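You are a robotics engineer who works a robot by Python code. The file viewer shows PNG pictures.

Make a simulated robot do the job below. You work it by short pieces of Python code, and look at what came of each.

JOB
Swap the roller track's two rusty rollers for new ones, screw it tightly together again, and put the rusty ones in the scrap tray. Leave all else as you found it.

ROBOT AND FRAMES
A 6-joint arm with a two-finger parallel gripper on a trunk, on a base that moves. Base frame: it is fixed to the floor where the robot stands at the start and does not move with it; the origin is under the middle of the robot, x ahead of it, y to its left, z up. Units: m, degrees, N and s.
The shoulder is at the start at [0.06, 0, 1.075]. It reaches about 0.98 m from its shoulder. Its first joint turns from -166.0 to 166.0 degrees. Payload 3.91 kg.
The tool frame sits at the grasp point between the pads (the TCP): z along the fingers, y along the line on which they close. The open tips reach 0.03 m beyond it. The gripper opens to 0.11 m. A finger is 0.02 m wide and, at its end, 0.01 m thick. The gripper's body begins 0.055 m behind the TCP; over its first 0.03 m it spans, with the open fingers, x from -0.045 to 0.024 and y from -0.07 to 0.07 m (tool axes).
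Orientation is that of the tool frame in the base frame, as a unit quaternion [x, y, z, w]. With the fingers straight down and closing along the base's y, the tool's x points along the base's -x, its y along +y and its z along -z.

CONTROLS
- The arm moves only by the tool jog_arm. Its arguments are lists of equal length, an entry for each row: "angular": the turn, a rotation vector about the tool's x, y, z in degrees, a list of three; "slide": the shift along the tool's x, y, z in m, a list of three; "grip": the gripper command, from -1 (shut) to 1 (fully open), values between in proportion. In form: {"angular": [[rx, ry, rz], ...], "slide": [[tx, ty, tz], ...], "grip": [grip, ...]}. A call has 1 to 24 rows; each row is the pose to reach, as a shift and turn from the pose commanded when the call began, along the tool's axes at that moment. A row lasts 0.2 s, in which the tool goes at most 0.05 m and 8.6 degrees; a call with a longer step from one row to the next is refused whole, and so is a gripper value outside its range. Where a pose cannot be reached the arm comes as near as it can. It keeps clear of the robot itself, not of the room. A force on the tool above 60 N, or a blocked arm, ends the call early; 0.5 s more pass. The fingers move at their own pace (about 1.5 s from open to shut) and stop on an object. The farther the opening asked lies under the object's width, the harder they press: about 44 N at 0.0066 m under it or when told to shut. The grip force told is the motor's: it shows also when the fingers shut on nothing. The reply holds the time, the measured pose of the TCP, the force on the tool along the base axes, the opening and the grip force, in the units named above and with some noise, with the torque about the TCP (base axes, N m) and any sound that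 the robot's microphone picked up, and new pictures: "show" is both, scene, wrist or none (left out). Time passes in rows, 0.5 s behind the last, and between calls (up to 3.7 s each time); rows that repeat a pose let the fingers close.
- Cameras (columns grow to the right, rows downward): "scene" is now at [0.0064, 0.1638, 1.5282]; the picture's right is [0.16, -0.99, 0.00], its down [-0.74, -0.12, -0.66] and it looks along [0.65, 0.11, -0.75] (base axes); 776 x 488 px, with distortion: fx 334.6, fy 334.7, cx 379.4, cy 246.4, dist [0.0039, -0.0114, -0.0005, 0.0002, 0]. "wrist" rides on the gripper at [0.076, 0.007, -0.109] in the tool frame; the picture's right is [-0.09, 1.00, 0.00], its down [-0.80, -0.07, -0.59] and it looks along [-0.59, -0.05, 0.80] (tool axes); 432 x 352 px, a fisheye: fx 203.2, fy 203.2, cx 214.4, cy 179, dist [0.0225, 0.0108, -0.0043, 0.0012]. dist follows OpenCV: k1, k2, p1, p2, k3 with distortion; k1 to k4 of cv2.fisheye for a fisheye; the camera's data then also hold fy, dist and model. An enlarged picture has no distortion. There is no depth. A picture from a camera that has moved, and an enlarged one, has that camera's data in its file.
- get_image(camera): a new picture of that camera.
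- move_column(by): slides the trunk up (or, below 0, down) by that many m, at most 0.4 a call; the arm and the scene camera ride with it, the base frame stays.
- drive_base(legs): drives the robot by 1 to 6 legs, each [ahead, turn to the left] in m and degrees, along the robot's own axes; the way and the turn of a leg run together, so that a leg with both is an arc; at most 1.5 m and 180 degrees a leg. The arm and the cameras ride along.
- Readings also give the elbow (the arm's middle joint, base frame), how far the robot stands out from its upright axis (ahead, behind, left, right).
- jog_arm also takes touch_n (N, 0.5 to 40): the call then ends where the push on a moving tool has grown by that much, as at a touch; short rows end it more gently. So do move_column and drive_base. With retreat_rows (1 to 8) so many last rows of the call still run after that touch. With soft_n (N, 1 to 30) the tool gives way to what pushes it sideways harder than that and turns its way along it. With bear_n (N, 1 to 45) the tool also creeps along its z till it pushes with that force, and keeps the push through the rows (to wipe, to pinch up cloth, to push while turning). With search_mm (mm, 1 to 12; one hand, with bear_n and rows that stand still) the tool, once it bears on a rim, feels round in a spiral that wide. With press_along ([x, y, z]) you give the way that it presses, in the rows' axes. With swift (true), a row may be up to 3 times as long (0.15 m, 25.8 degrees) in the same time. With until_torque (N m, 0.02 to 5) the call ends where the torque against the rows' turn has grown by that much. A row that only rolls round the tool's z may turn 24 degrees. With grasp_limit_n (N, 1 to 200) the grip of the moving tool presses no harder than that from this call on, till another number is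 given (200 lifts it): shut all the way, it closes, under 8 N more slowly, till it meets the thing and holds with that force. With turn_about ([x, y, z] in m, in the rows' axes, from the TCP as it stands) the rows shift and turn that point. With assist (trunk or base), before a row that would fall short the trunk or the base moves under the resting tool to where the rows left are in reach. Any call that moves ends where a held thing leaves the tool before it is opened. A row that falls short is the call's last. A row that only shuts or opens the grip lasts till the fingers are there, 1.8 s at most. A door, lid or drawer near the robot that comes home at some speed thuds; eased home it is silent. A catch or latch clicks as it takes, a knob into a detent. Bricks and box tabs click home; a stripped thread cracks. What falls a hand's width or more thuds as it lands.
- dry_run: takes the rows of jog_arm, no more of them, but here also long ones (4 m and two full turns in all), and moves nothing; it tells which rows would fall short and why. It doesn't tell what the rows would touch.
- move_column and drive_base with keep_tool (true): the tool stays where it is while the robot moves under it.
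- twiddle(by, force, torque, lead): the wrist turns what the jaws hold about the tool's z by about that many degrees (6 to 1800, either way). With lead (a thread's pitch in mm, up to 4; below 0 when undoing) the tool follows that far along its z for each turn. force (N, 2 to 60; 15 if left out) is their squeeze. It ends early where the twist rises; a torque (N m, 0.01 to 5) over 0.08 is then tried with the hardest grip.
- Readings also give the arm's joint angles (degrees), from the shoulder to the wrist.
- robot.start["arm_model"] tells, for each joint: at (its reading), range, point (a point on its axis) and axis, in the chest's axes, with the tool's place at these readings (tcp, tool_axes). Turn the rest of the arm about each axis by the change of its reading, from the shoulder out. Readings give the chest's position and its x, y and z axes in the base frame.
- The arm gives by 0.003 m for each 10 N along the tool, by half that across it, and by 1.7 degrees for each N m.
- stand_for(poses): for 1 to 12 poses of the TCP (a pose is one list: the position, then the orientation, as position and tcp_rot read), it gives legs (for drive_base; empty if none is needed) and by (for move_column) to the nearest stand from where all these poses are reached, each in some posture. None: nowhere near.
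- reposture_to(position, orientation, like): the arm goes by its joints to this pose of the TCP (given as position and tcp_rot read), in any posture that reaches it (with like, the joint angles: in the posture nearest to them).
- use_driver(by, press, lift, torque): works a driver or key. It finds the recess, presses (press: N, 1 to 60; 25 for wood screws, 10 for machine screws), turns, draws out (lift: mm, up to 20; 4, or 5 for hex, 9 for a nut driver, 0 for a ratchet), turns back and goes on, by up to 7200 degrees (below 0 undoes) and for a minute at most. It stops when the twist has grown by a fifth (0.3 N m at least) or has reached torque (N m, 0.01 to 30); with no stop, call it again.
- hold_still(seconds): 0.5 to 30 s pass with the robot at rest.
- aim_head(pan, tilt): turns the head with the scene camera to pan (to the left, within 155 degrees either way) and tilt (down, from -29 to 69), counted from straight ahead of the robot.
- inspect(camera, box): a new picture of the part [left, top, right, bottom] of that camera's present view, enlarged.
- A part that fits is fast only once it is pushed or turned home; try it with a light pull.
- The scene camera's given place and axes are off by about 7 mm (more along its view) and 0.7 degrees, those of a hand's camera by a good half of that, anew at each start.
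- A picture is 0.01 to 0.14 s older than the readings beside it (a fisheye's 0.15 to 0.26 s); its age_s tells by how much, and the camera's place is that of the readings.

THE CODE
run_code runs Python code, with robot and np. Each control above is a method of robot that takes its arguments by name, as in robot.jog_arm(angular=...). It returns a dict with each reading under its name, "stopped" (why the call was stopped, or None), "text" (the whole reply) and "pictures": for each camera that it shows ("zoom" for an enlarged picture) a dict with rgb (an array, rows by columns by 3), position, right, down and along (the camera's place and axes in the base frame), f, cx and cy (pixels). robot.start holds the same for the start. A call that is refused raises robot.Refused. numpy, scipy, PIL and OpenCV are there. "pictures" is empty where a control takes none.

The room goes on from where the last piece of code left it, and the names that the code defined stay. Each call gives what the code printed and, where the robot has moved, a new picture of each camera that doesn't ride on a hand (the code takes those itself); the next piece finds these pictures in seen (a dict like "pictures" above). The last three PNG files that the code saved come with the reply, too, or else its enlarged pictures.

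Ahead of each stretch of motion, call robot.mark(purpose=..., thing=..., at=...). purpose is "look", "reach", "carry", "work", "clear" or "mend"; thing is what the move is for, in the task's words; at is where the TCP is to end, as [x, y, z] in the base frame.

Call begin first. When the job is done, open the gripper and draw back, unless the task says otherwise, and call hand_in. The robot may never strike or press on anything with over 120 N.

Request:
begin()

```text
The code runs in /workdir/runs/start0.
time: 0.0
position: [0.4606, -0.1787, 1.0817]
tcp_rot: [0.0, 1.0, 0.001, 0.0]
ft_force: [-1.0, 0.4, 0.3]
moment: [0.0, 0.03, 0.0]
finger_gap: 0.1104
gripper_force: 0.0
joint angles: [24.1, 10.6, 0.0, 113.3, 0.0, 56.1, -24.1]
elbow: [0.1618, -0.0449, 1.4603]
trunk travel left (down, up): [-0.5, 0.11]
robot x, y, heading: [0.0018, 0.0021, 0.3]
stands out: [0.517, 0.26, 0.263, 0.263]
chest position: [0.001, 0.0002, 1.0738]
chest axes: [[1.0, 0.0, -0.0001], [0.0, 1.0, 0.0], [0.0001, 0.0, 1.0]]
head pan, tilt: [9.4, 48.4]
at 0 s; pictures: scene
```

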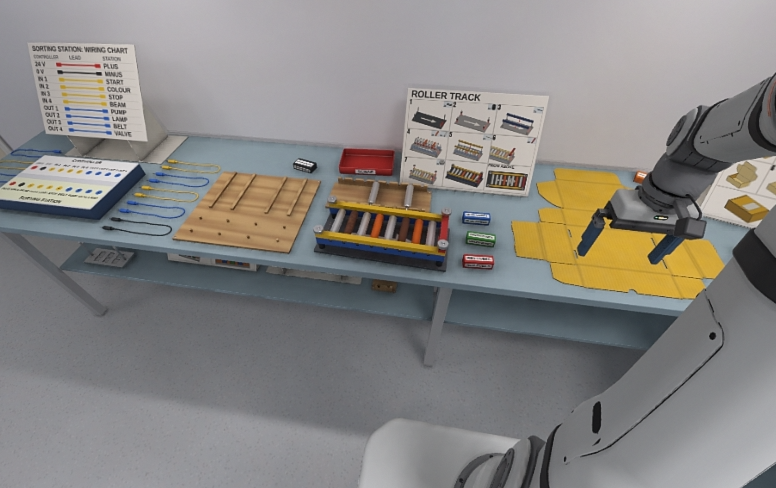

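```python
import json
print({k:(v if k not in('pictures',) else None) for k,v in robot.start.items()})
from PIL import Image
def sv(r,name,cam='zoom'):
    Image.fromarray(r['pictures'][cam]['rgb']).save(name)
r1=robot.inspect(camera='scene',box=[395,80,555,205]); sv(r1,'a.png')
r2=robot.inspect(camera='scene',box=[300,165,470,285]); sv(r2,'b.png')
r3=robot.inspect(camera='scene',box=[280,130,520,290]); sv(r3,'c.png')
print(r1['text'])
print({k:v for k,v in r1['pictures']['zoom'].items() if k!='rgb'}, r1['pictures']['zoom']['rgb'].shape)
```

```text
{'stopped': None, 'text': 'time: 0.0\nposition: [0.4606, -0.1787, 1.0817]\ntcp_rot: [0.0, 1.0, 0.001, 0.0]\nft_force: [-1.0, 0.4, 0.3]\nmoment: [0.0, 0.03, 0.0]\nfinger_gap: 0.1104\ngripper_force: 0.0\njoint angles: [24.1, 10.6, 0.0, 113.3, 0.0, 56.1, -24.1]\nelbow: [0.1618, -0.0449, 1.4603]\ntrunk travel left (down, up): [-0.5, 0.11]\nrobot x, y, heading: [0.0018, 0.0021, 0.3]\nstands out: [0.517, 0.26, 0.263, 0.263]\nchest position: [0.001, 0.0002, 1.0738]\nchest axes: [[1.0, 0.0, -0.0001], [0.0, 1.0, 0.0], [0.0001, 0.0, 1.0]]\nhead pan, tilt: [9.4, 48.4]', 'time': 0.0, 'position': [0.4606, -0.1787, 1.0817], 'tcp_rot': [0.0, 1.0, 0.001, 0.0], 'ft_force': [-1.0, 0.4, 0.3], 'moment': [0.0, 0.03, 0.0], 'finger_gap': 0.1104, 'gripper_force': 0.0, 'joint angles': [24.1, 10.6, 0.0, 113.3, 0.0, 56.1, -24.1], 'elbow': [0.1618, -0.0449, 1.4603], 'trunk travel left (down, up)': [-0.5, 0.11], 'robot x, y, heading': [0.0018, 0.0021, 0.3], 'stands out': [0.517, 0.26, 0.263, 0.263], 'chest position': [0.001, 0.0002, 1.0738], 'chest axes': [[1.0, 0.0, -0.0001], [0.0, 1.0, 0.0], [0.0001, 0.0, 1.0]], 'head pan, tilt': [9.4, 48.4], 'pictures': None, 'arm_model': {'at': [24.08, 10.63, 0.0, 113.27, 0.0, 56.1, -24.08], 'range': [[-164.0, 164.0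], [-84.0, 118.0], [0.0, 0.0], [2.0, 147.0], [-164.0, 164.0], [-115.0, 115.0], [-172.0, 172.0]], 'point': [[0.0599, 0.0, -0.1598], [0.0599, 0.0, 0.0002], [0.0801, -0.009, 0.1181], [0.1612, -0.0453, 0.3863], [0.2701, -0.094, 0.3517], [0.4608, -0.1791, 0.2114], [0.4608, -0.1792, 0.1414]], 'axis': [[0.0001, 0.0, -1.0], [0.4079, 0.913, 0.0], [0.0, 0.0, 0.0], [0.4079, 0.913, 0.0], [0.7579, -0.3386, -0.5577], [0.4079, 0.913, 0.0], [0.0, 0.0, -1.0]], 'slides': [False, False, False, False, False, False, False], 'tcp': [0.4608, -0.1792, 0.0064], 'tool_axes': [[-1.0, -0.0001, 0.0], [-0.0001, 1.0, 0.0], [0.0, 0.0, -1.0]]}}
3.90 times; it has an f, cx and cy of its own
{'position': array([0.0064, 0.1638, 1.5282]), 'right': array([ 0.1642, -0.9864,  0.    ]), 'down': array([-0.7378, -0.1228, -0.6638]), 'along': array([ 0.6548,  0.109 , -0.7479]), 'f': 1304.9, 'cx': 15.1, 'cy': 648.4, 'age_s': 0.042} (487, 776, 3)
at 0 s; pictures: a.png, b.png, c.png
```

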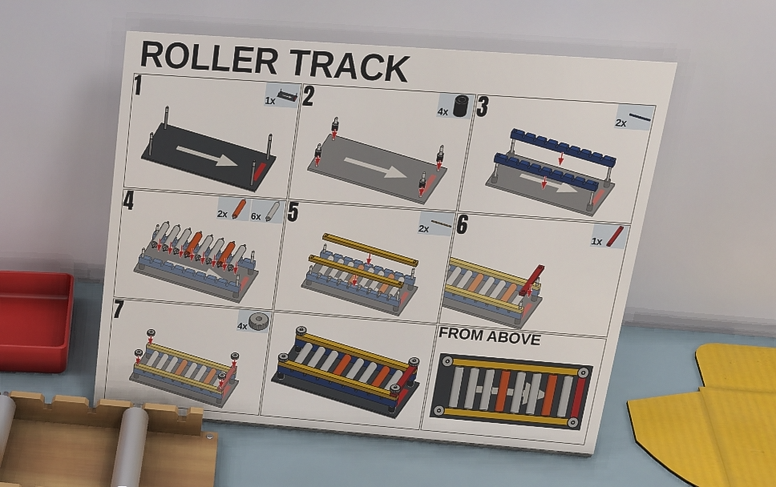

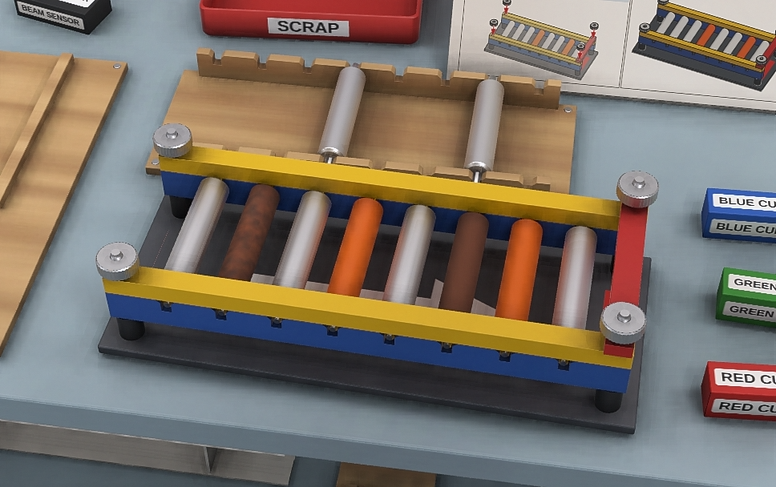

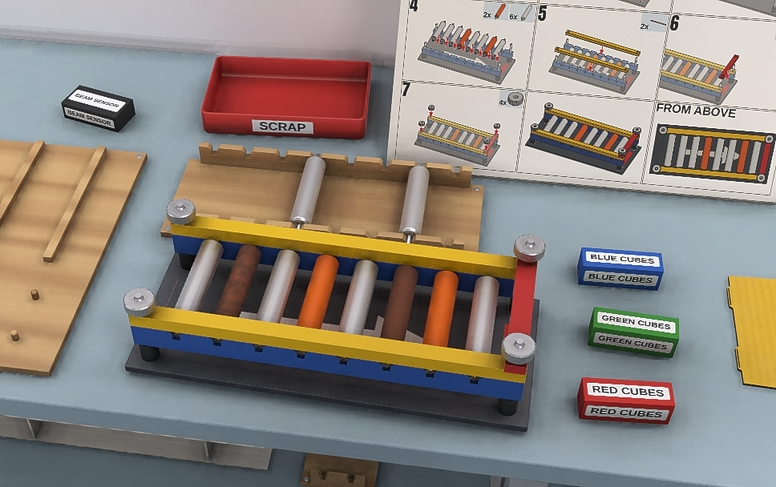

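```python
r1=robot.inspect(camera='scene',box=[400,100,480,165]); sv(r1,'a.png')
r2=robot.inspect(camera='scene',box=[400,135,545,200]); sv(r2,'b.png')
r3=robot.inspect(camera='scene',box=[165,160,335,265]); sv(r3,'c.png')
```

```text
at 0 s; pictures: a.png, b.png, c.png
```

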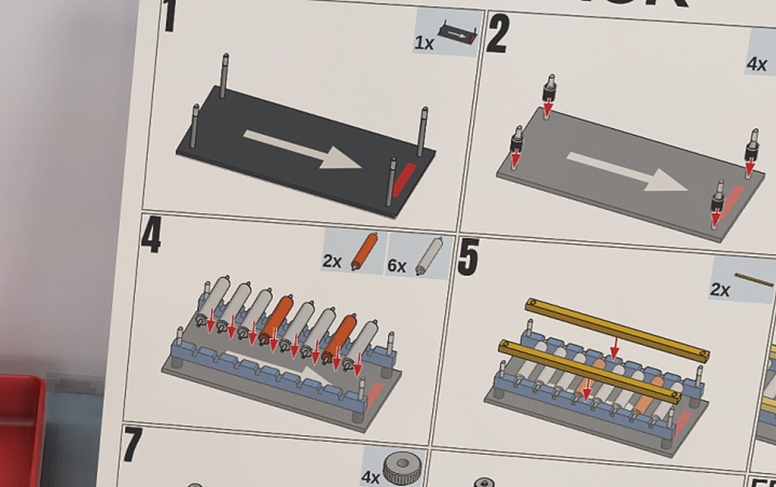

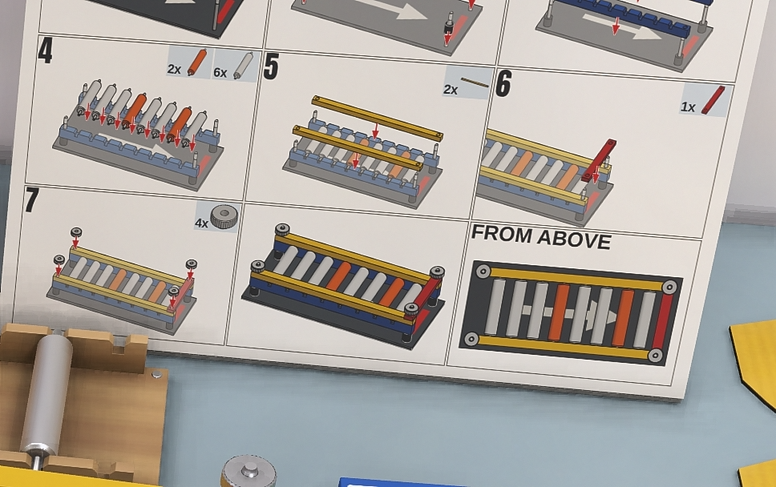

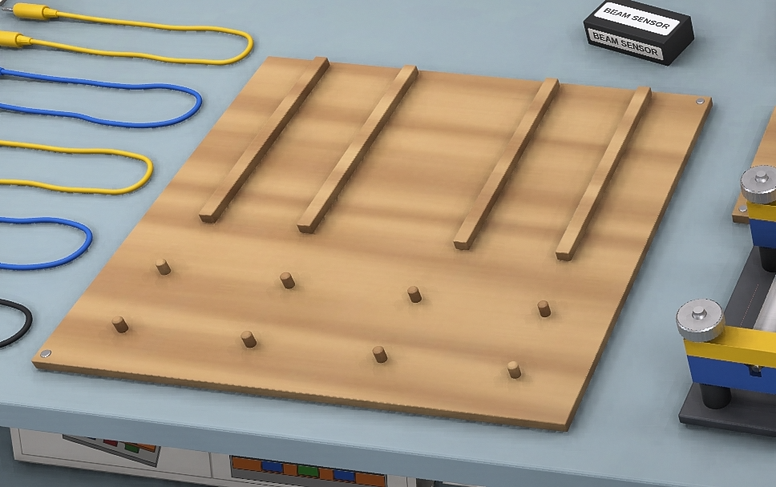

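```python
r1=robot.inspect(camera='scene',box=[305,195,385,265]); sv(r1,'a.png')
r2=robot.inspect(camera='scene',box=[390,200,470,280]); sv(r2,'b.png')
r3=robot.inspect(camera='scene',box=[325,140,440,220]); sv(r3,'c.png')
```

```text
at 0 s; pictures: a.png, b.png, c.png
```

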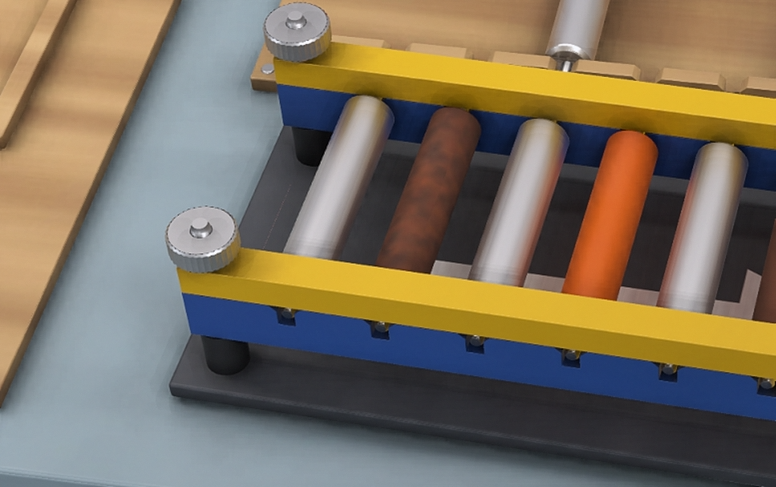

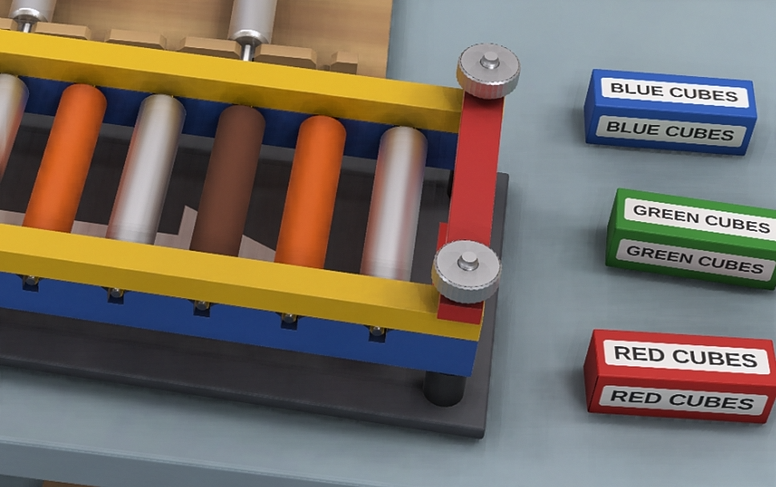

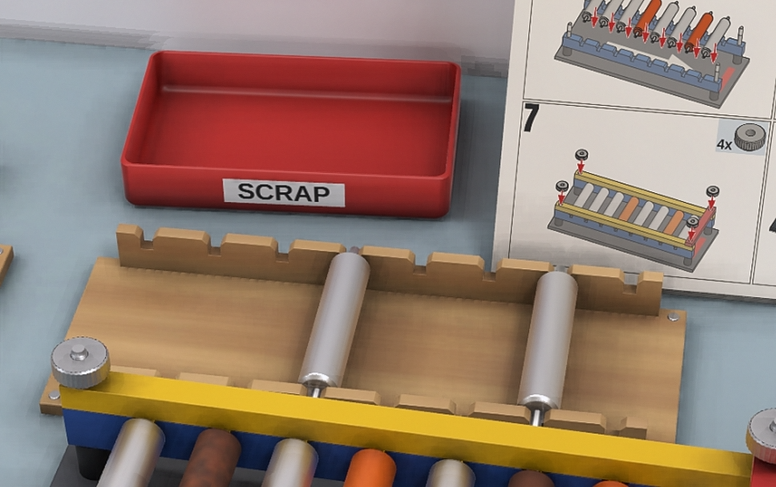

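```python
import cv2
from scipy.spatial.transform import Rotation as Rot
np.set_printoptions(precision=4,suppress=True,linewidth=160)
s0=robot.get_image(camera='scene')['pictures']['scene']
print({k:v for k,v in s0.items() if k!='rgb'})
w0=robot.get_image(camera='wrist')['pictures']['wrist']
print({k:v for k,v in w0.items() if k!='rgb'})
Image.fromarray(w0['rgb']).save('w.png')
def camR(p): return np.array([p['right'],p['down'],p['along']],float).T
def Kof(p): return np.array([[p['f'],0,p['cx']],[0,p.get('fy',p['f']),p['cy']],[0,0,1]],float)
def nrm(p,uv):
    uv=np.array(uv,float).reshape(-1,1,2)
    if 'dist' in p and p['dist'] is not None:
        if 'fish' in str(p.get('model','')):
            return cv2.fisheye.undistortPoints(uv,Kof(p),np.array(p['dist'],float)).reshape(-1,2)
        return cv2.undistortPoints(uv,Kof(p),np.array(p['dist'],float)).reshape(-1,2)
    return (uv.reshape(-1,2)-[p['cx'],p['cy']])/p['f']
def ray(p,uv):
    n=nrm(p,uv)[0]; d=camR(p)@np.array([n[0],n[1],1.]); return np.array(p['position'],float),d/np.linalg.norm(d)
def onz(p,uv,z):
    o,d=ray(p,uv); return o+d*(z-o[2])/d[2]
def proj(p,X):
    X=np.array(X,float).reshape(-1,3); c=(X-p['position'])@camR(p)
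    if 'dist' in p and p['dist'] is not None:
        if 'fish' in str(p.get('model','')):
            return cv2.fisheye.projectPoints(c.reshape(-1,1,3),np.zeros(3),np.zeros(3),Kof(p),np.array(p['dist'],float))[0].reshape(-1,2)
        return cv2.projectPoints(c,np.zeros(3),np.zeros(3),Kof(p),np.array(p['dist'],float))[0].reshape(-1,2)
    return c[:,:2]/c[:,2:]*p['f']+[p['cx'],p['cy']]
def tri(obs):
    A=np.zeros((3,3));b=np.zeros(3)
    for p,uv in obs:
        o,d=ray(p,uv);M=np.eye(3)-np.outer(d,d);A+=M;b+=M@o
    X=np.linalg.solve(A,b)
    return X,[float(np.linalg.norm(np.cross(X-ray(p,uv)[0],ray(p,uv)[1]))) for p,uv in obs]
print('leg foot',onz(s0,(428,366),0), onz(s0,(103,315),0))
for z in (0.7,0.75,0.8,0.85,0.9):
    print(z,'edge',onz(s0,(445,283),z),onz(s0,(5,226),z),'plate',onz(s0,(314,251),z),onz(s0,(445,271),z),'tray',onz(s0,(366,172),z),'wall',onz(s0,(280,143),z))
r=robot.inspect(camera='scene',box=[400,260,480,380]); sv(r,'a.png')
```

```text
{'position': array([0.0064, 0.1638, 1.5282]), 'right': array([ 0.1642, -0.9864,  0.    ]), 'down': array([-0.7378, -0.1228, -0.6638]), 'along': array([ 0.6548,  0.109 , -0.7479]), 'f': 334.6, 'cx': 379.4, 'cy': 246.4, 'fy': 334.7, 'dist': array([ 0.0039, -0.0114, -0.0005,  0.0002,  0.    ]), 'model': 'radial', 'age_s': 0.042}
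{'position': array([ 0.3843, -0.1719,  1.1902]), 'right': array([0.088 , 0.9961, 0.0007]), 'down': array([ 0.8016, -0.0713,  0.5936]), 'along': array([ 0.5914, -0.0516, -0.8048]), 'f': 203.2, 'cx': 214.4, 'cy': 179.0, 'fy': 203.2, 'dist': array([ 0.0225,  0.0108, -0.0043,  0.0012]), 'model': 'fisheye', 'age_s': 0.244}
leg foot [0.6501 0.0426 0.    ] [0.6396 1.7214 0.    ]
0.7 edge [0.6184 0.0651 0.7   ] [0.6077 1.6119 0.7   ] plate [0.6765 0.4921 0.7   ] [0.6642 0.0667 0.7   ] tray [1.1267 0.4063 0.7   ] wall [1.2781 0.8346 0.7   ]
0.75 edge [0.5814 0.0711 0.75  ] [0.5714 1.5244 0.75  ] plate [0.6361 0.4723 0.75  ] [0.6245 0.0726 0.75  ] tray [1.059  0.3916 0.75  ] wall [1.2013 0.7941 0.75  ]
0.8 edge [0.5445 0.077  0.8   ] [0.5351 1.437  0.8   ] plate [0.5956 0.4525 0.8   ] [0.5848 0.0785 0.8   ] tray [0.9914 0.377  0.8   ] wall [1.1246 0.7536 0.8   ]
0.85 edge [0.5076 0.083  0.85  ] [0.4988 1.3496 0.85  ] plate [0.5552 0.4327 0.85  ] [0.545  0.0843 0.85  ] tray [0.9238 0.3624 0.85  ] wall [1.0478 0.7131 0.85  ]
0.9 edge [0.4706 0.0889 0.9   ] [0.4625 1.2622 0.9   ] plate [0.5147 0.4128 0.9   ] [0.5053 0.0902 0.9   ] tray [0.8561 0.3477 0.9   ] wall [0.971  0.6726 0.9   ]
at 0 s; pictures: w.png, a.png
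```

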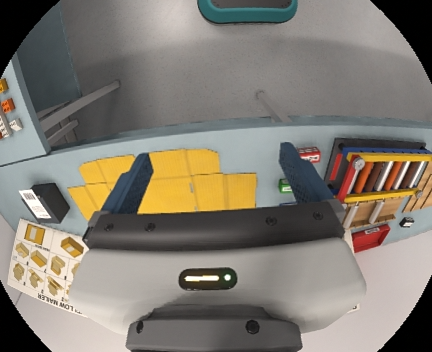

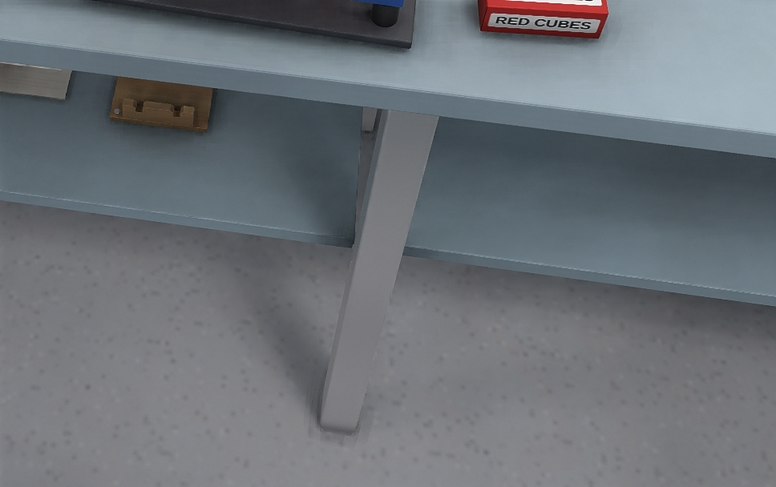

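```python
zw=robot.inspect(camera='wrist',box=[290,125,432,255]); sv(zw,'a.png'); zw=zw['pictures']['zoom']
zs=robot.inspect(camera='scene',box=[300,165,470,285]); sv(zs,'b.png'); zs=zs['pictures']['zoom']
print({k:v for k,v in zw.items() if k!='rgb'},zw['rgb'].shape)
```

```text
{'position': array([ 0.3843, -0.1719,  1.1902]), 'right': array([0.088 , 0.9961, 0.0007]), 'down': array([ 0.8016, -0.0713,  0.5936]), 'along': array([ 0.5914, -0.0516, -0.8048]), 'f': 300.8, 'cx': -117.4, 'cy': 185.5, 'age_s': 0.244} (432, 432, 3)
at 0 s; pictures: a.png, b.png
```

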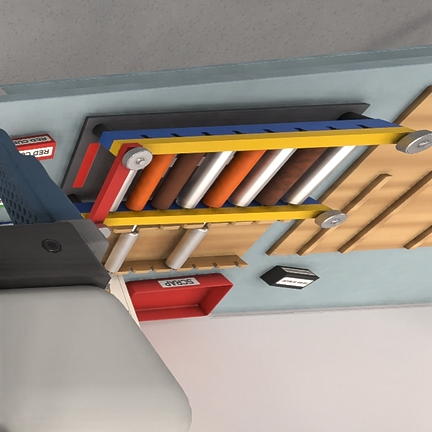

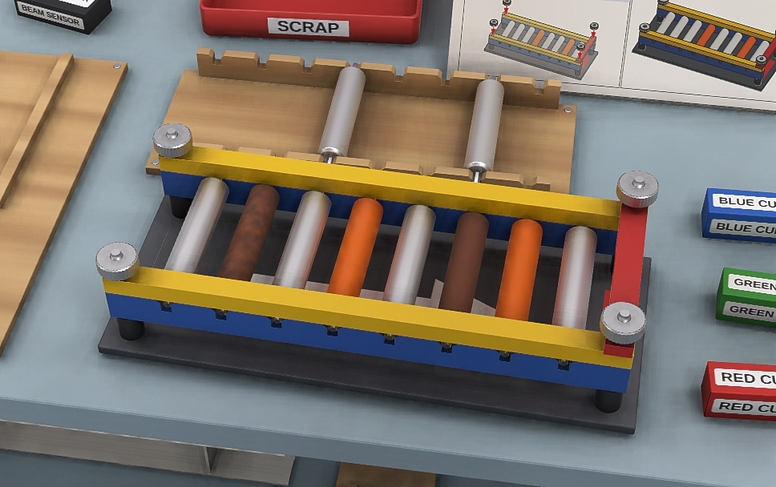

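```python
for n,a,b in [('nut FR',(624,316),(139,159)),('nut FL',(116,254),(416,143)),('nut BL',(172,133),(334,219)),('plate FR',(635,428),(85,116)),('plate FL',(98,349),(369,103))]:
    print(n,tri([(zs,a),(zw,b)]))
```

```text
nut FR (array([0.5864, 0.0983, 0.9048]), [0.0029900511478474553, 0.0029900511478473334])
nut FL (array([0.6086, 0.4325, 0.8816]), [0.0030783472198011395, 0.0030783472198010896])
nut BL (array([0.7254, 0.4247, 0.8874]), [0.005018133252232911, 0.0050181332522329725])
plate FR (array([0.5687, 0.0785, 0.8208]), [0.001685579054167189, 0.0016855790541672555])
plate FL (array([0.5868, 0.4491, 0.8104]), [0.00047772568149764675, 0.00047772568149751334])
at 0 s; pictures: none, as the robot has not moved
```

```python
zb=robot.inspect(camera='scene',box=[165,160,335,265])['pictures']['zoom']
zt=robot.inspect(camera='scene',box=[325,140,440,220])['pictures']['zoom']
for n,uv in [('FL',(33,361)),('FR',(567,425)),('BR',(712,97)),('BL',(268,57))]: print('board',n,onz(zb,uv,0.815))
for uv in [(120,321),(249,335),(379,350),(514,366),(162,263),(287,276),(414,290),(544,304)]: print('peg',onz(zb,uv,0.827))
for a,b in [((207,217),(322,59)),((306,228),(410,67)),((462,243),(552,80)),((565,254),(644,89))]: print('rib',onz(zb,a,0.825),onz(zb,b,0.825))
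for uv in [(122,163),(452,177),(460,63),(153,52)]: print('tray',onz(zt,uv,0.835))
for uv in [(317,385),(352,258),(540,408),(558,277)]: print('new',onz(zt,uv,0.84))
print('chart',onz(s0,(401,184),0.805),onz(s0,(529,197),0.805))
print('base',onz(w0,(247,22),0.1),onz(w0,(200,10),0.1),onz(w0,(296,8),0.1))
q=[0,1,0,0]; q2=(Rot.from_euler('z',90,degrees=True)*Rot.from_quat(q)).as_quat().tolist()
print(robot.stand_for(poses=[[0.59,0.1,0.92]+q,[0.72,0.43,0.92]+q,[0.98,0.38,0.87]+q,[0.85,0.69,0.87]+q2,[0.6,0.65,0.86]+q]))
```

```text
board FL [0.5627 0.8684 0.815 ]
board FR [0.5672 0.5137 0.815 ]
board BR [0.8982 0.5168 0.815 ]
board BL [0.8903 0.8723 0.815 ]
peg [0.5948 0.8214 0.827 ]
peg [0.5968 0.7336 0.827 ]
peg [0.598  0.6463 0.827 ]
peg [0.5988 0.5571 0.827 ]
peg [0.6495 0.8226 0.827 ]
peg [0.6515 0.7347 0.827 ]
peg [0.6528 0.6465 0.827 ]
peg [0.6544 0.5578 0.827 ]
rib [0.6991 0.8176 0.825 ] [0.8823 0.8202 0.825 ]
rib [0.6997 0.7452 0.825 ] [0.8838 0.7495 0.825 ]
rib [0.7029 0.6342 0.825 ] [0.886 0.637 0.825]
rib [0.704  0.5617 0.825 ] [0.8867 0.565  0.825 ]
tray [0.9583 0.4665 0.835 ]
tray [0.9761 0.2771 0.835 ]
tray [1.0927 0.2884 0.835 ]
tray [1.0738 0.4758 0.835 ]
new [0.7812 0.3196 0.84  ]
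new [0.8868 0.3197 0.84  ]
new [0.7825 0.2057 0.84  ]
new [0.8888 0.2076 0.84  ]
chart [0.9366 0.2429 0.805 ] [ 0.9375 -0.1851  0.805 ]
base [ 0.2562 -0.0009  0.1   ] [ 0.1786 -0.222   0.1   ] [0.1718 0.2539 0.1   ]
{'stopped': None, 'text': 'legs: [[0.0, 45.0], [0.4243, 0.0], [0.0, -45.0]]\nby: 0.0', 'legs': [[0.0, 45.0], [0.4243, 0.0], [0.0, -45.0]], 'by': 0.0, 'pictures': {}}
at 0 s; pictures: scene, 016_zoom.png, 017_zoom.png
```

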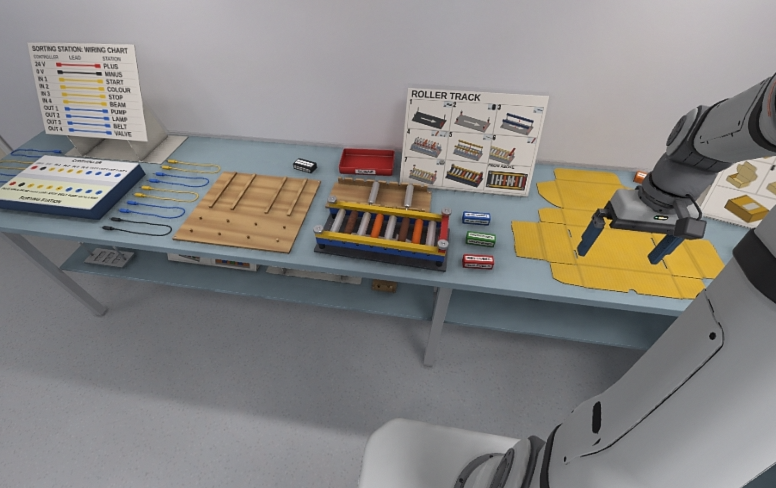

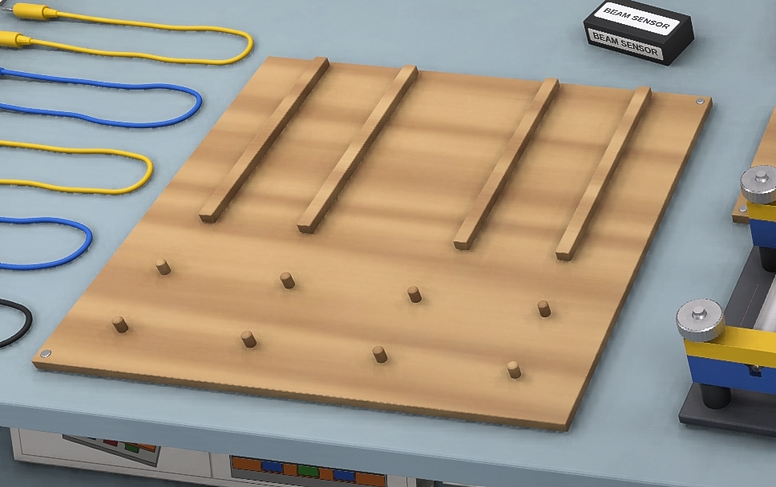

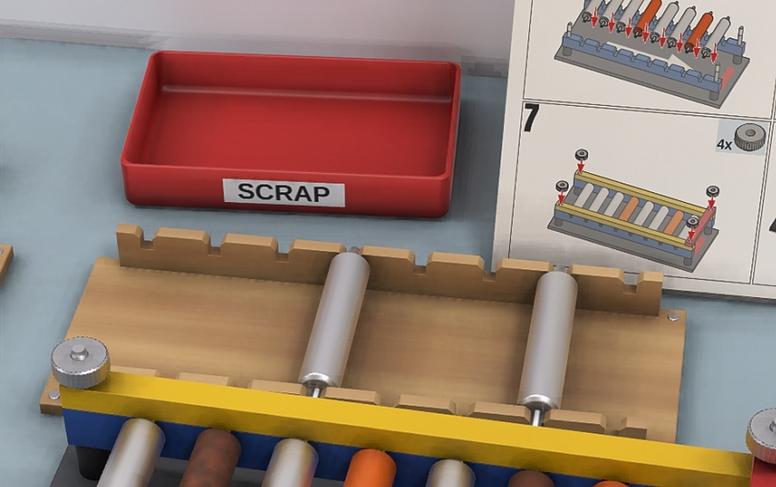

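```python
S0={}
for n,b in dict(trL=[300,190,400,265],trR=[375,195,475,280],rack=[325,165,440,220],tray=[325,135,420,190],bdF=[170,205,305,260],bdB=[195,165,325,220]).items():
    S0[n]=robot.inspect(camera='scene',box=b)['pictures']['zoom']
robot.mark(purpose='reach',thing='roller track',at=[0.68,0.18,1.08])
r=robot.drive_base(legs=[[0,58.6],[0.422,0],[0,-58.6]])
print(r['text'])
s1=r['pictures']['scene']
w1=robot.get_image(camera='wrist')['pictures']['wrist']
Image.fromarray(w1['rgb']).resize((864,704),Image.LANCZOS).save('w.png')
```

```text
time: 9.1
position: [0.6791, 0.1864, 1.0817]
tcp_rot: [0.01, 1.0, 0.003, 0.0]
ft_force: [-0.3, -0.2, 0.2]
moment: [0.04, -0.03, -0.02]
finger_gap: 0.1104
gripper_force: 0.0
joint angles: [24.3, 10.7, 0.0, 113.1, 0.2, 56.2, -24.4]
elbow: [0.3823, 0.3251, 1.4608]
trunk travel left (down, up): [-0.5, 0.11]
robot x, y, heading: [0.2225, 0.3761, -0.9]
stands out: [0.517, 0.26, 0.263, 0.263]
chest position: [0.2238, 0.3758, 1.0752]
chest axes: [[0.9998, -0.0196, 0.0001], [0.0196, 0.9998, 0.0001], [-0.0001, -0.0001, 1.0]]
head pan, tilt: [9.4, 48.4]
at 9 s; pictures: scene, w.png
```

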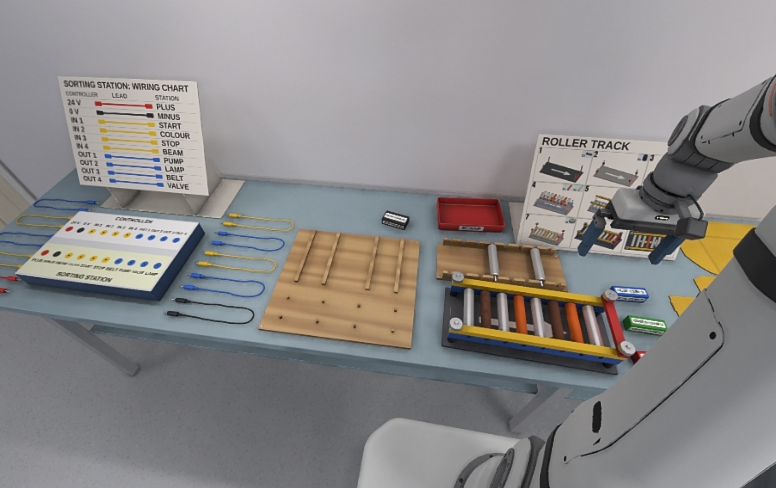

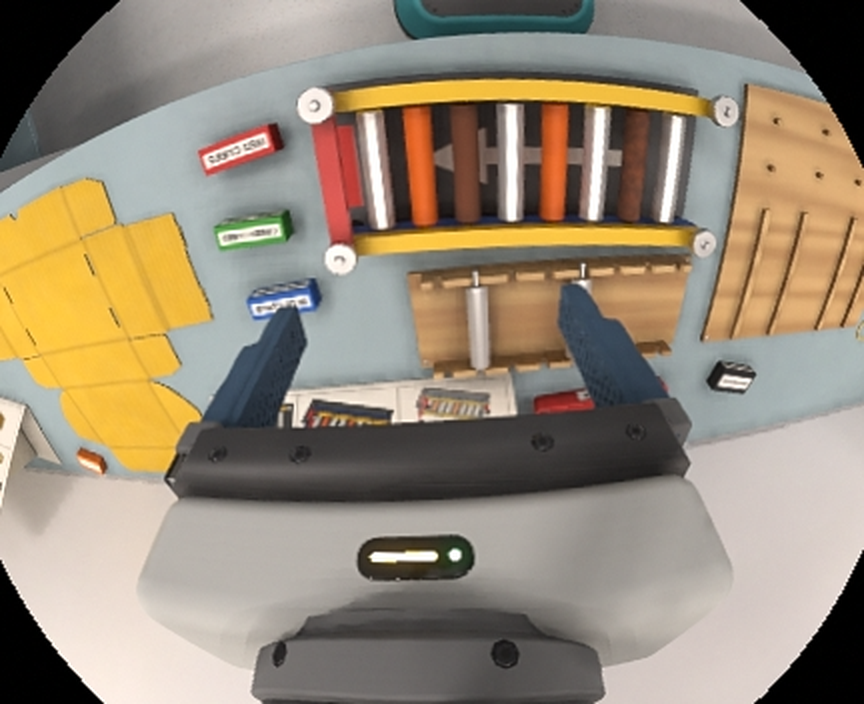

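```python
def zoom(cam,box,name=None):
    p=robot.inspect(camera=cam,box=[int(round(v)) for v in box])['pictures']['zoom']
    if name: Image.fromarray(p['rgb']).save(name)
    return p
def crop(p,X,half=40,scale=5,marks=None):
    c=proj(p,X)[0]; x0,y0=int(round(c[0]-half)),int(round(c[1]-half))
    im=Image.fromarray(p['rgb']).crop((x0,y0,x0+2*half,y0+2*half)).resize((2*half*scale,2*half*scale),Image.BICUBIC)
    a=np.array(im)
    # grid ticks in source pixel coords
    for v in range((x0//10+1)*10,x0+2*half,10):
        u=int((v-x0+.5)*scale); cv2.line(a,(u,0),(u,8),(0,255,0),1); cv2.putText(a,str(v),(u-12,20),0,0.35,(0,255,0),1)
    for v in range((y0//10+1)*10,y0+2*half,10):
        u=int((v-y0+.5)*scale); cv2.line(a,(0,u),(8,u),(0,255,0),1); cv2.putText(a,str(v),(10,u+4),0,0.35,(0,255,0),1)
    if marks is not None:
        for m in proj(p,marks):
            cv2.circle(a,(int((m[0]-x0+.5)*scale),int((m[1]-y0+.5)*scale)),1,(255,0,255),-1)
    return a
S1={}
S1['trL']=zoom('scene',[435,260,555,355],'a.png')
S1['trR']=zoom('scene',[540,275,660,380],'b.png')
W1={}
W1['R']=zoom('wrist',[130,30,250,150])
W1['L']=zoom('wrist',[280,30,400,150])
Image.fromarray(np.hstack([W1['R']['rgb'],W1['L']['rgb']])).save('c.png')
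print({k:(v['f'],v['rgb'].shape) for k,v in {**S1,**W1}.items()})
```

```text
{'trL': (1716.3, (487, 776, 3)), 'trR': (1540.5, (487, 776, 3)), 'R': (539.3, (432, 432, 3)), 'L': (216.4, (432, 432, 3))}
at 9 s; pictures: a.png, b.png, c.png
```

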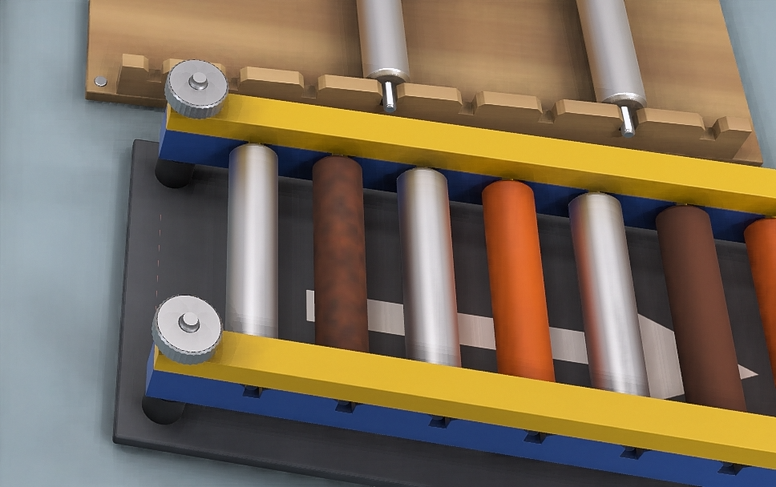

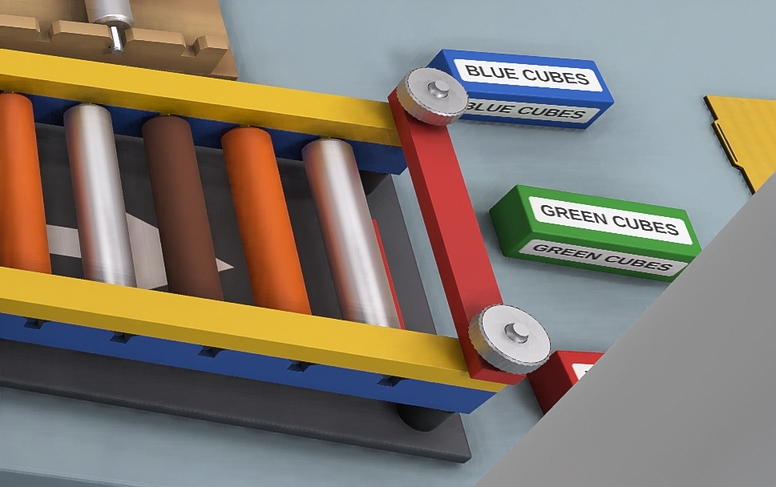

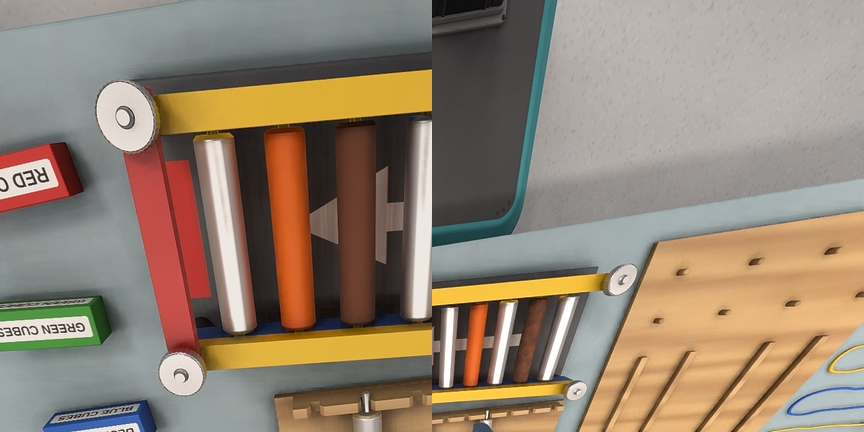

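```python
for i in range(4):
    r=robot.get_image(camera='wrist'); p=r['pictures']['wrist']; print(p['position'],p['right'],p['along'], [k for k in r.keys()])
for i in range(2):
    p=robot.get_image(camera='scene')['pictures']['scene']; print(p['position'],p['right'],p['along'])
studs=dict(FR=[0.5864,0.0983,0.90],BR=[0.715,0.092,0.90],FL=[0.6,0.43,0.89],BL=[0.7254,0.4247,0.89])
W1['FR']=zoom('wrist',[135,30,180,75]);W1['BR']=zoom('wrist',[148,107,193,152]);W1['FL']=zoom('wrist',[345,38,381,74]);W1['BL']=zoom('wrist',[335,103,371,139])
Image.fromarray(np.vstack([np.hstack([W1['FR']['rgb'],W1['FL']['rgb']]),np.hstack([W1['BR']['rgb'],W1['BL']['rgb']])])).save('c.png')
def cropuv(p,c,half=40,scale=5):
    return crop(p,ray(p,c)[0]+ray(p,c)[1],half,scale)
Image.fromarray(np.vstack([np.hstack([cropuv(S1['trR'],(514,335)),cropuv(S1['trL'],(188,322))]),np.hstack([cropuv(S1['trR'],(436,92)),cropuv(S1['trL'],(198,82))])])).save('b.png')
Image.fromarray(np.vstack([S0['trL']['rgb'],S0['trR']['rgb']])).save('a.png')
```

```text
[0.6046 0.1944 1.1917] [0.106  0.9944 0.0015] [ 0.5906 -0.0618 -0.8046] ['stopped', 'text', 'taken', 'pictures']
[0.6046 0.1944 1.1917] [0.106  0.9944 0.0015] [ 0.5906 -0.0618 -0.8046] ['stopped', 'text', 'taken', 'pictures']
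[0.6046 0.1944 1.1917] [0.106  0.9944 0.0015] [ 0.5906 -0.0618 -0.8046] ['stopped', 'text', 'taken', 'pictures']
[0.6046 0.1944 1.1917] [0.106  0.9944 0.0015] [ 0.5906 -0.0618 -0.8046] ['stopped', 'text', 'taken', 'pictures']
[0.2323 0.5391 1.5282] [ 0.1448 -0.9895 -0.0001] [ 0.6569  0.0962 -0.7478]
[0.2323 0.5391 1.5282] [ 0.1448 -0.9895 -0.0001] [ 0.6569  0.0962 -0.7478]
at 9 s; pictures: c.png, b.png, a.png
```

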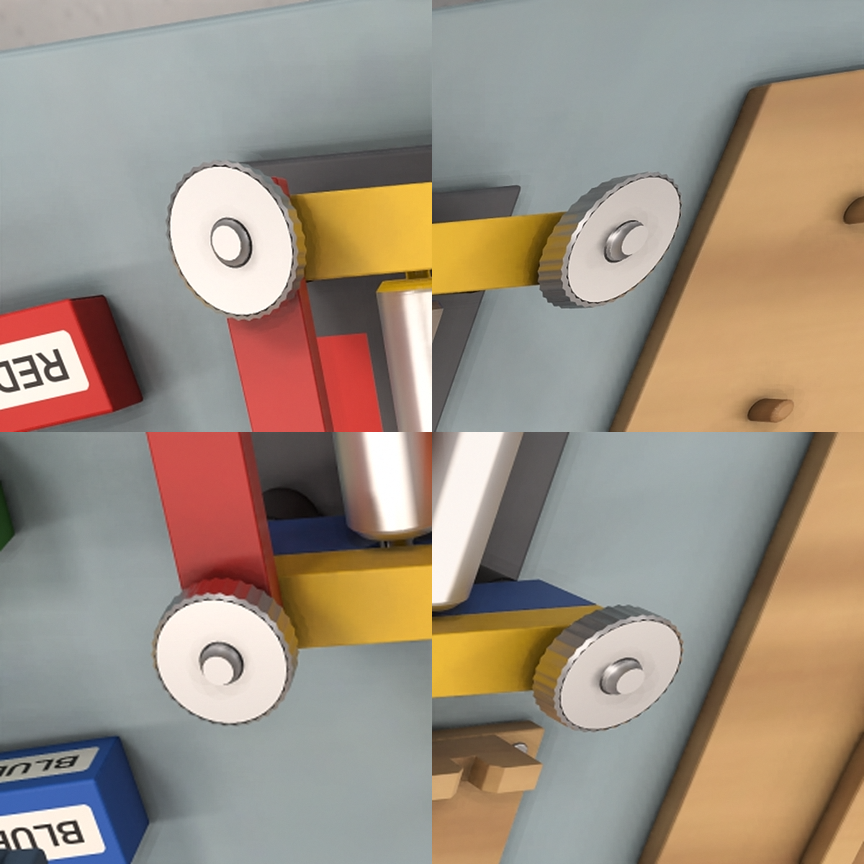

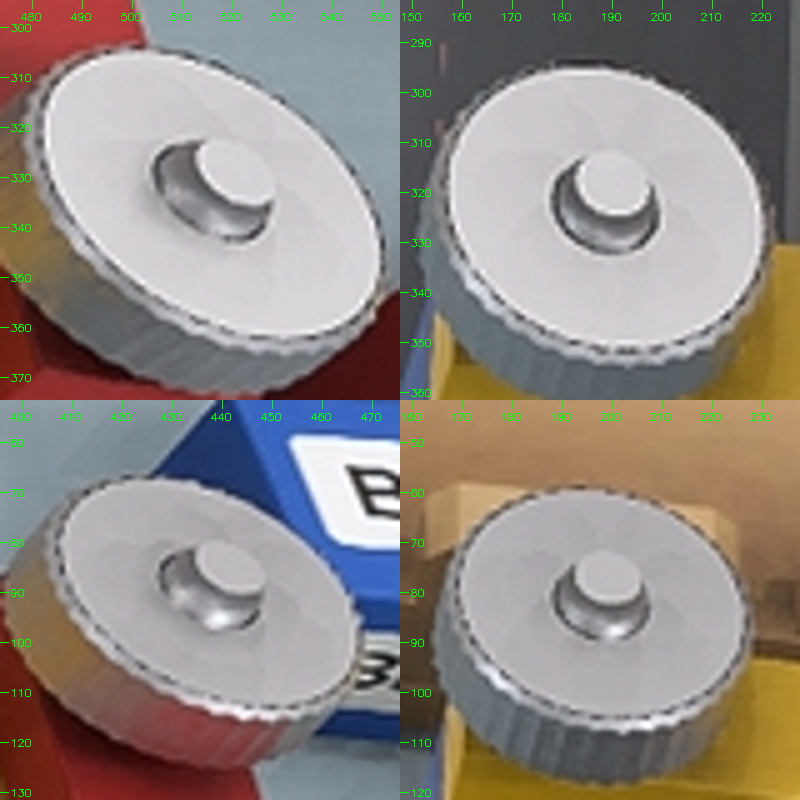

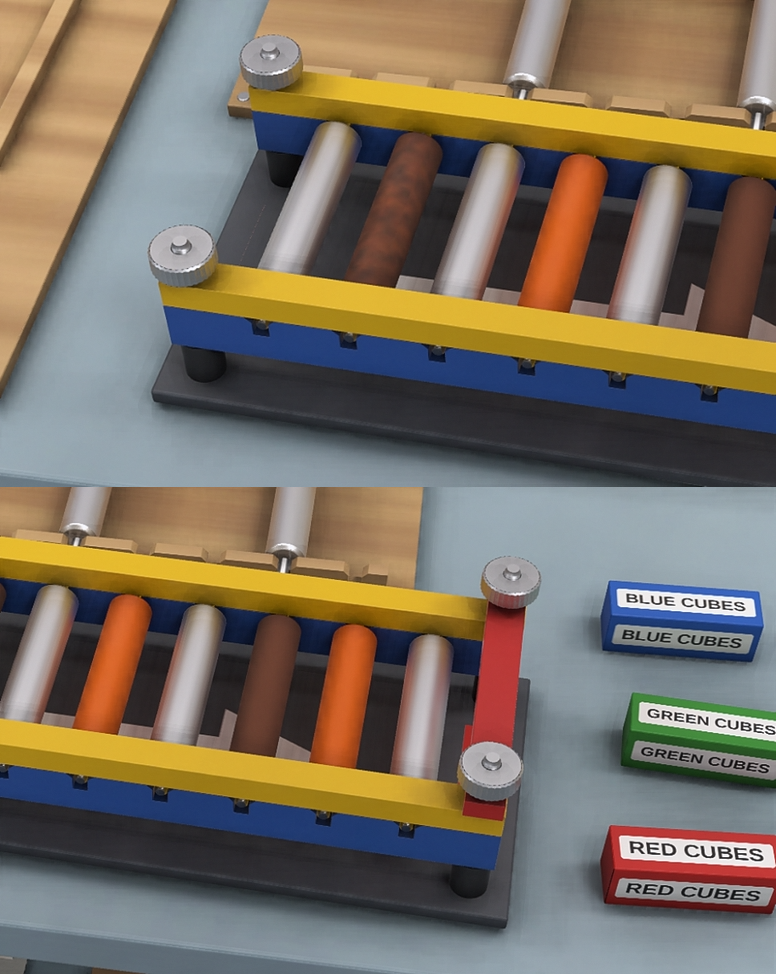

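```python
S1['bdF']=zoom('scene',[255,285,420,355]);S1['bdB']=zoom('scene',[275,220,425,300])
S1['rack']=zoom('scene',[430,230,575,300]);S1['tray']=zoom('scene',[420,185,520,245])
Image.fromarray(np.vstack([np.hstack([S1['bdF']['rgb'],S1['bdB']['rgb']]),np.hstack([S0['bdF']['rgb'],S0['bdB']['rgb']])])).save('a.png')
Image.fromarray(np.vstack([np.hstack([S1['rack']['rgb'],S1['tray']['rgb']]),np.hstack([S0['rack']['rgb'],S0['tray']['rgb']])])).save('b.png')
W1['bd']=zoom('wrist',[368,45,418,95]);W1['rack']=zoom('wrist',[198,122,272,196])
W1['bd2']=zoom('wrist',[345,100,415,175]);W1['mid']=zoom('wrist',[215,35,335,135])
Image.fromarray(np.vstack([np.hstack([W1['bd']['rgb'],W1['rack']['rgb']]),np.hstack([W1['bd2']['rgb'],W1['mid']['rgb']])])).save('c.png')
```

```text
at 9 s; pictures: a.png, b.png, c.png
```

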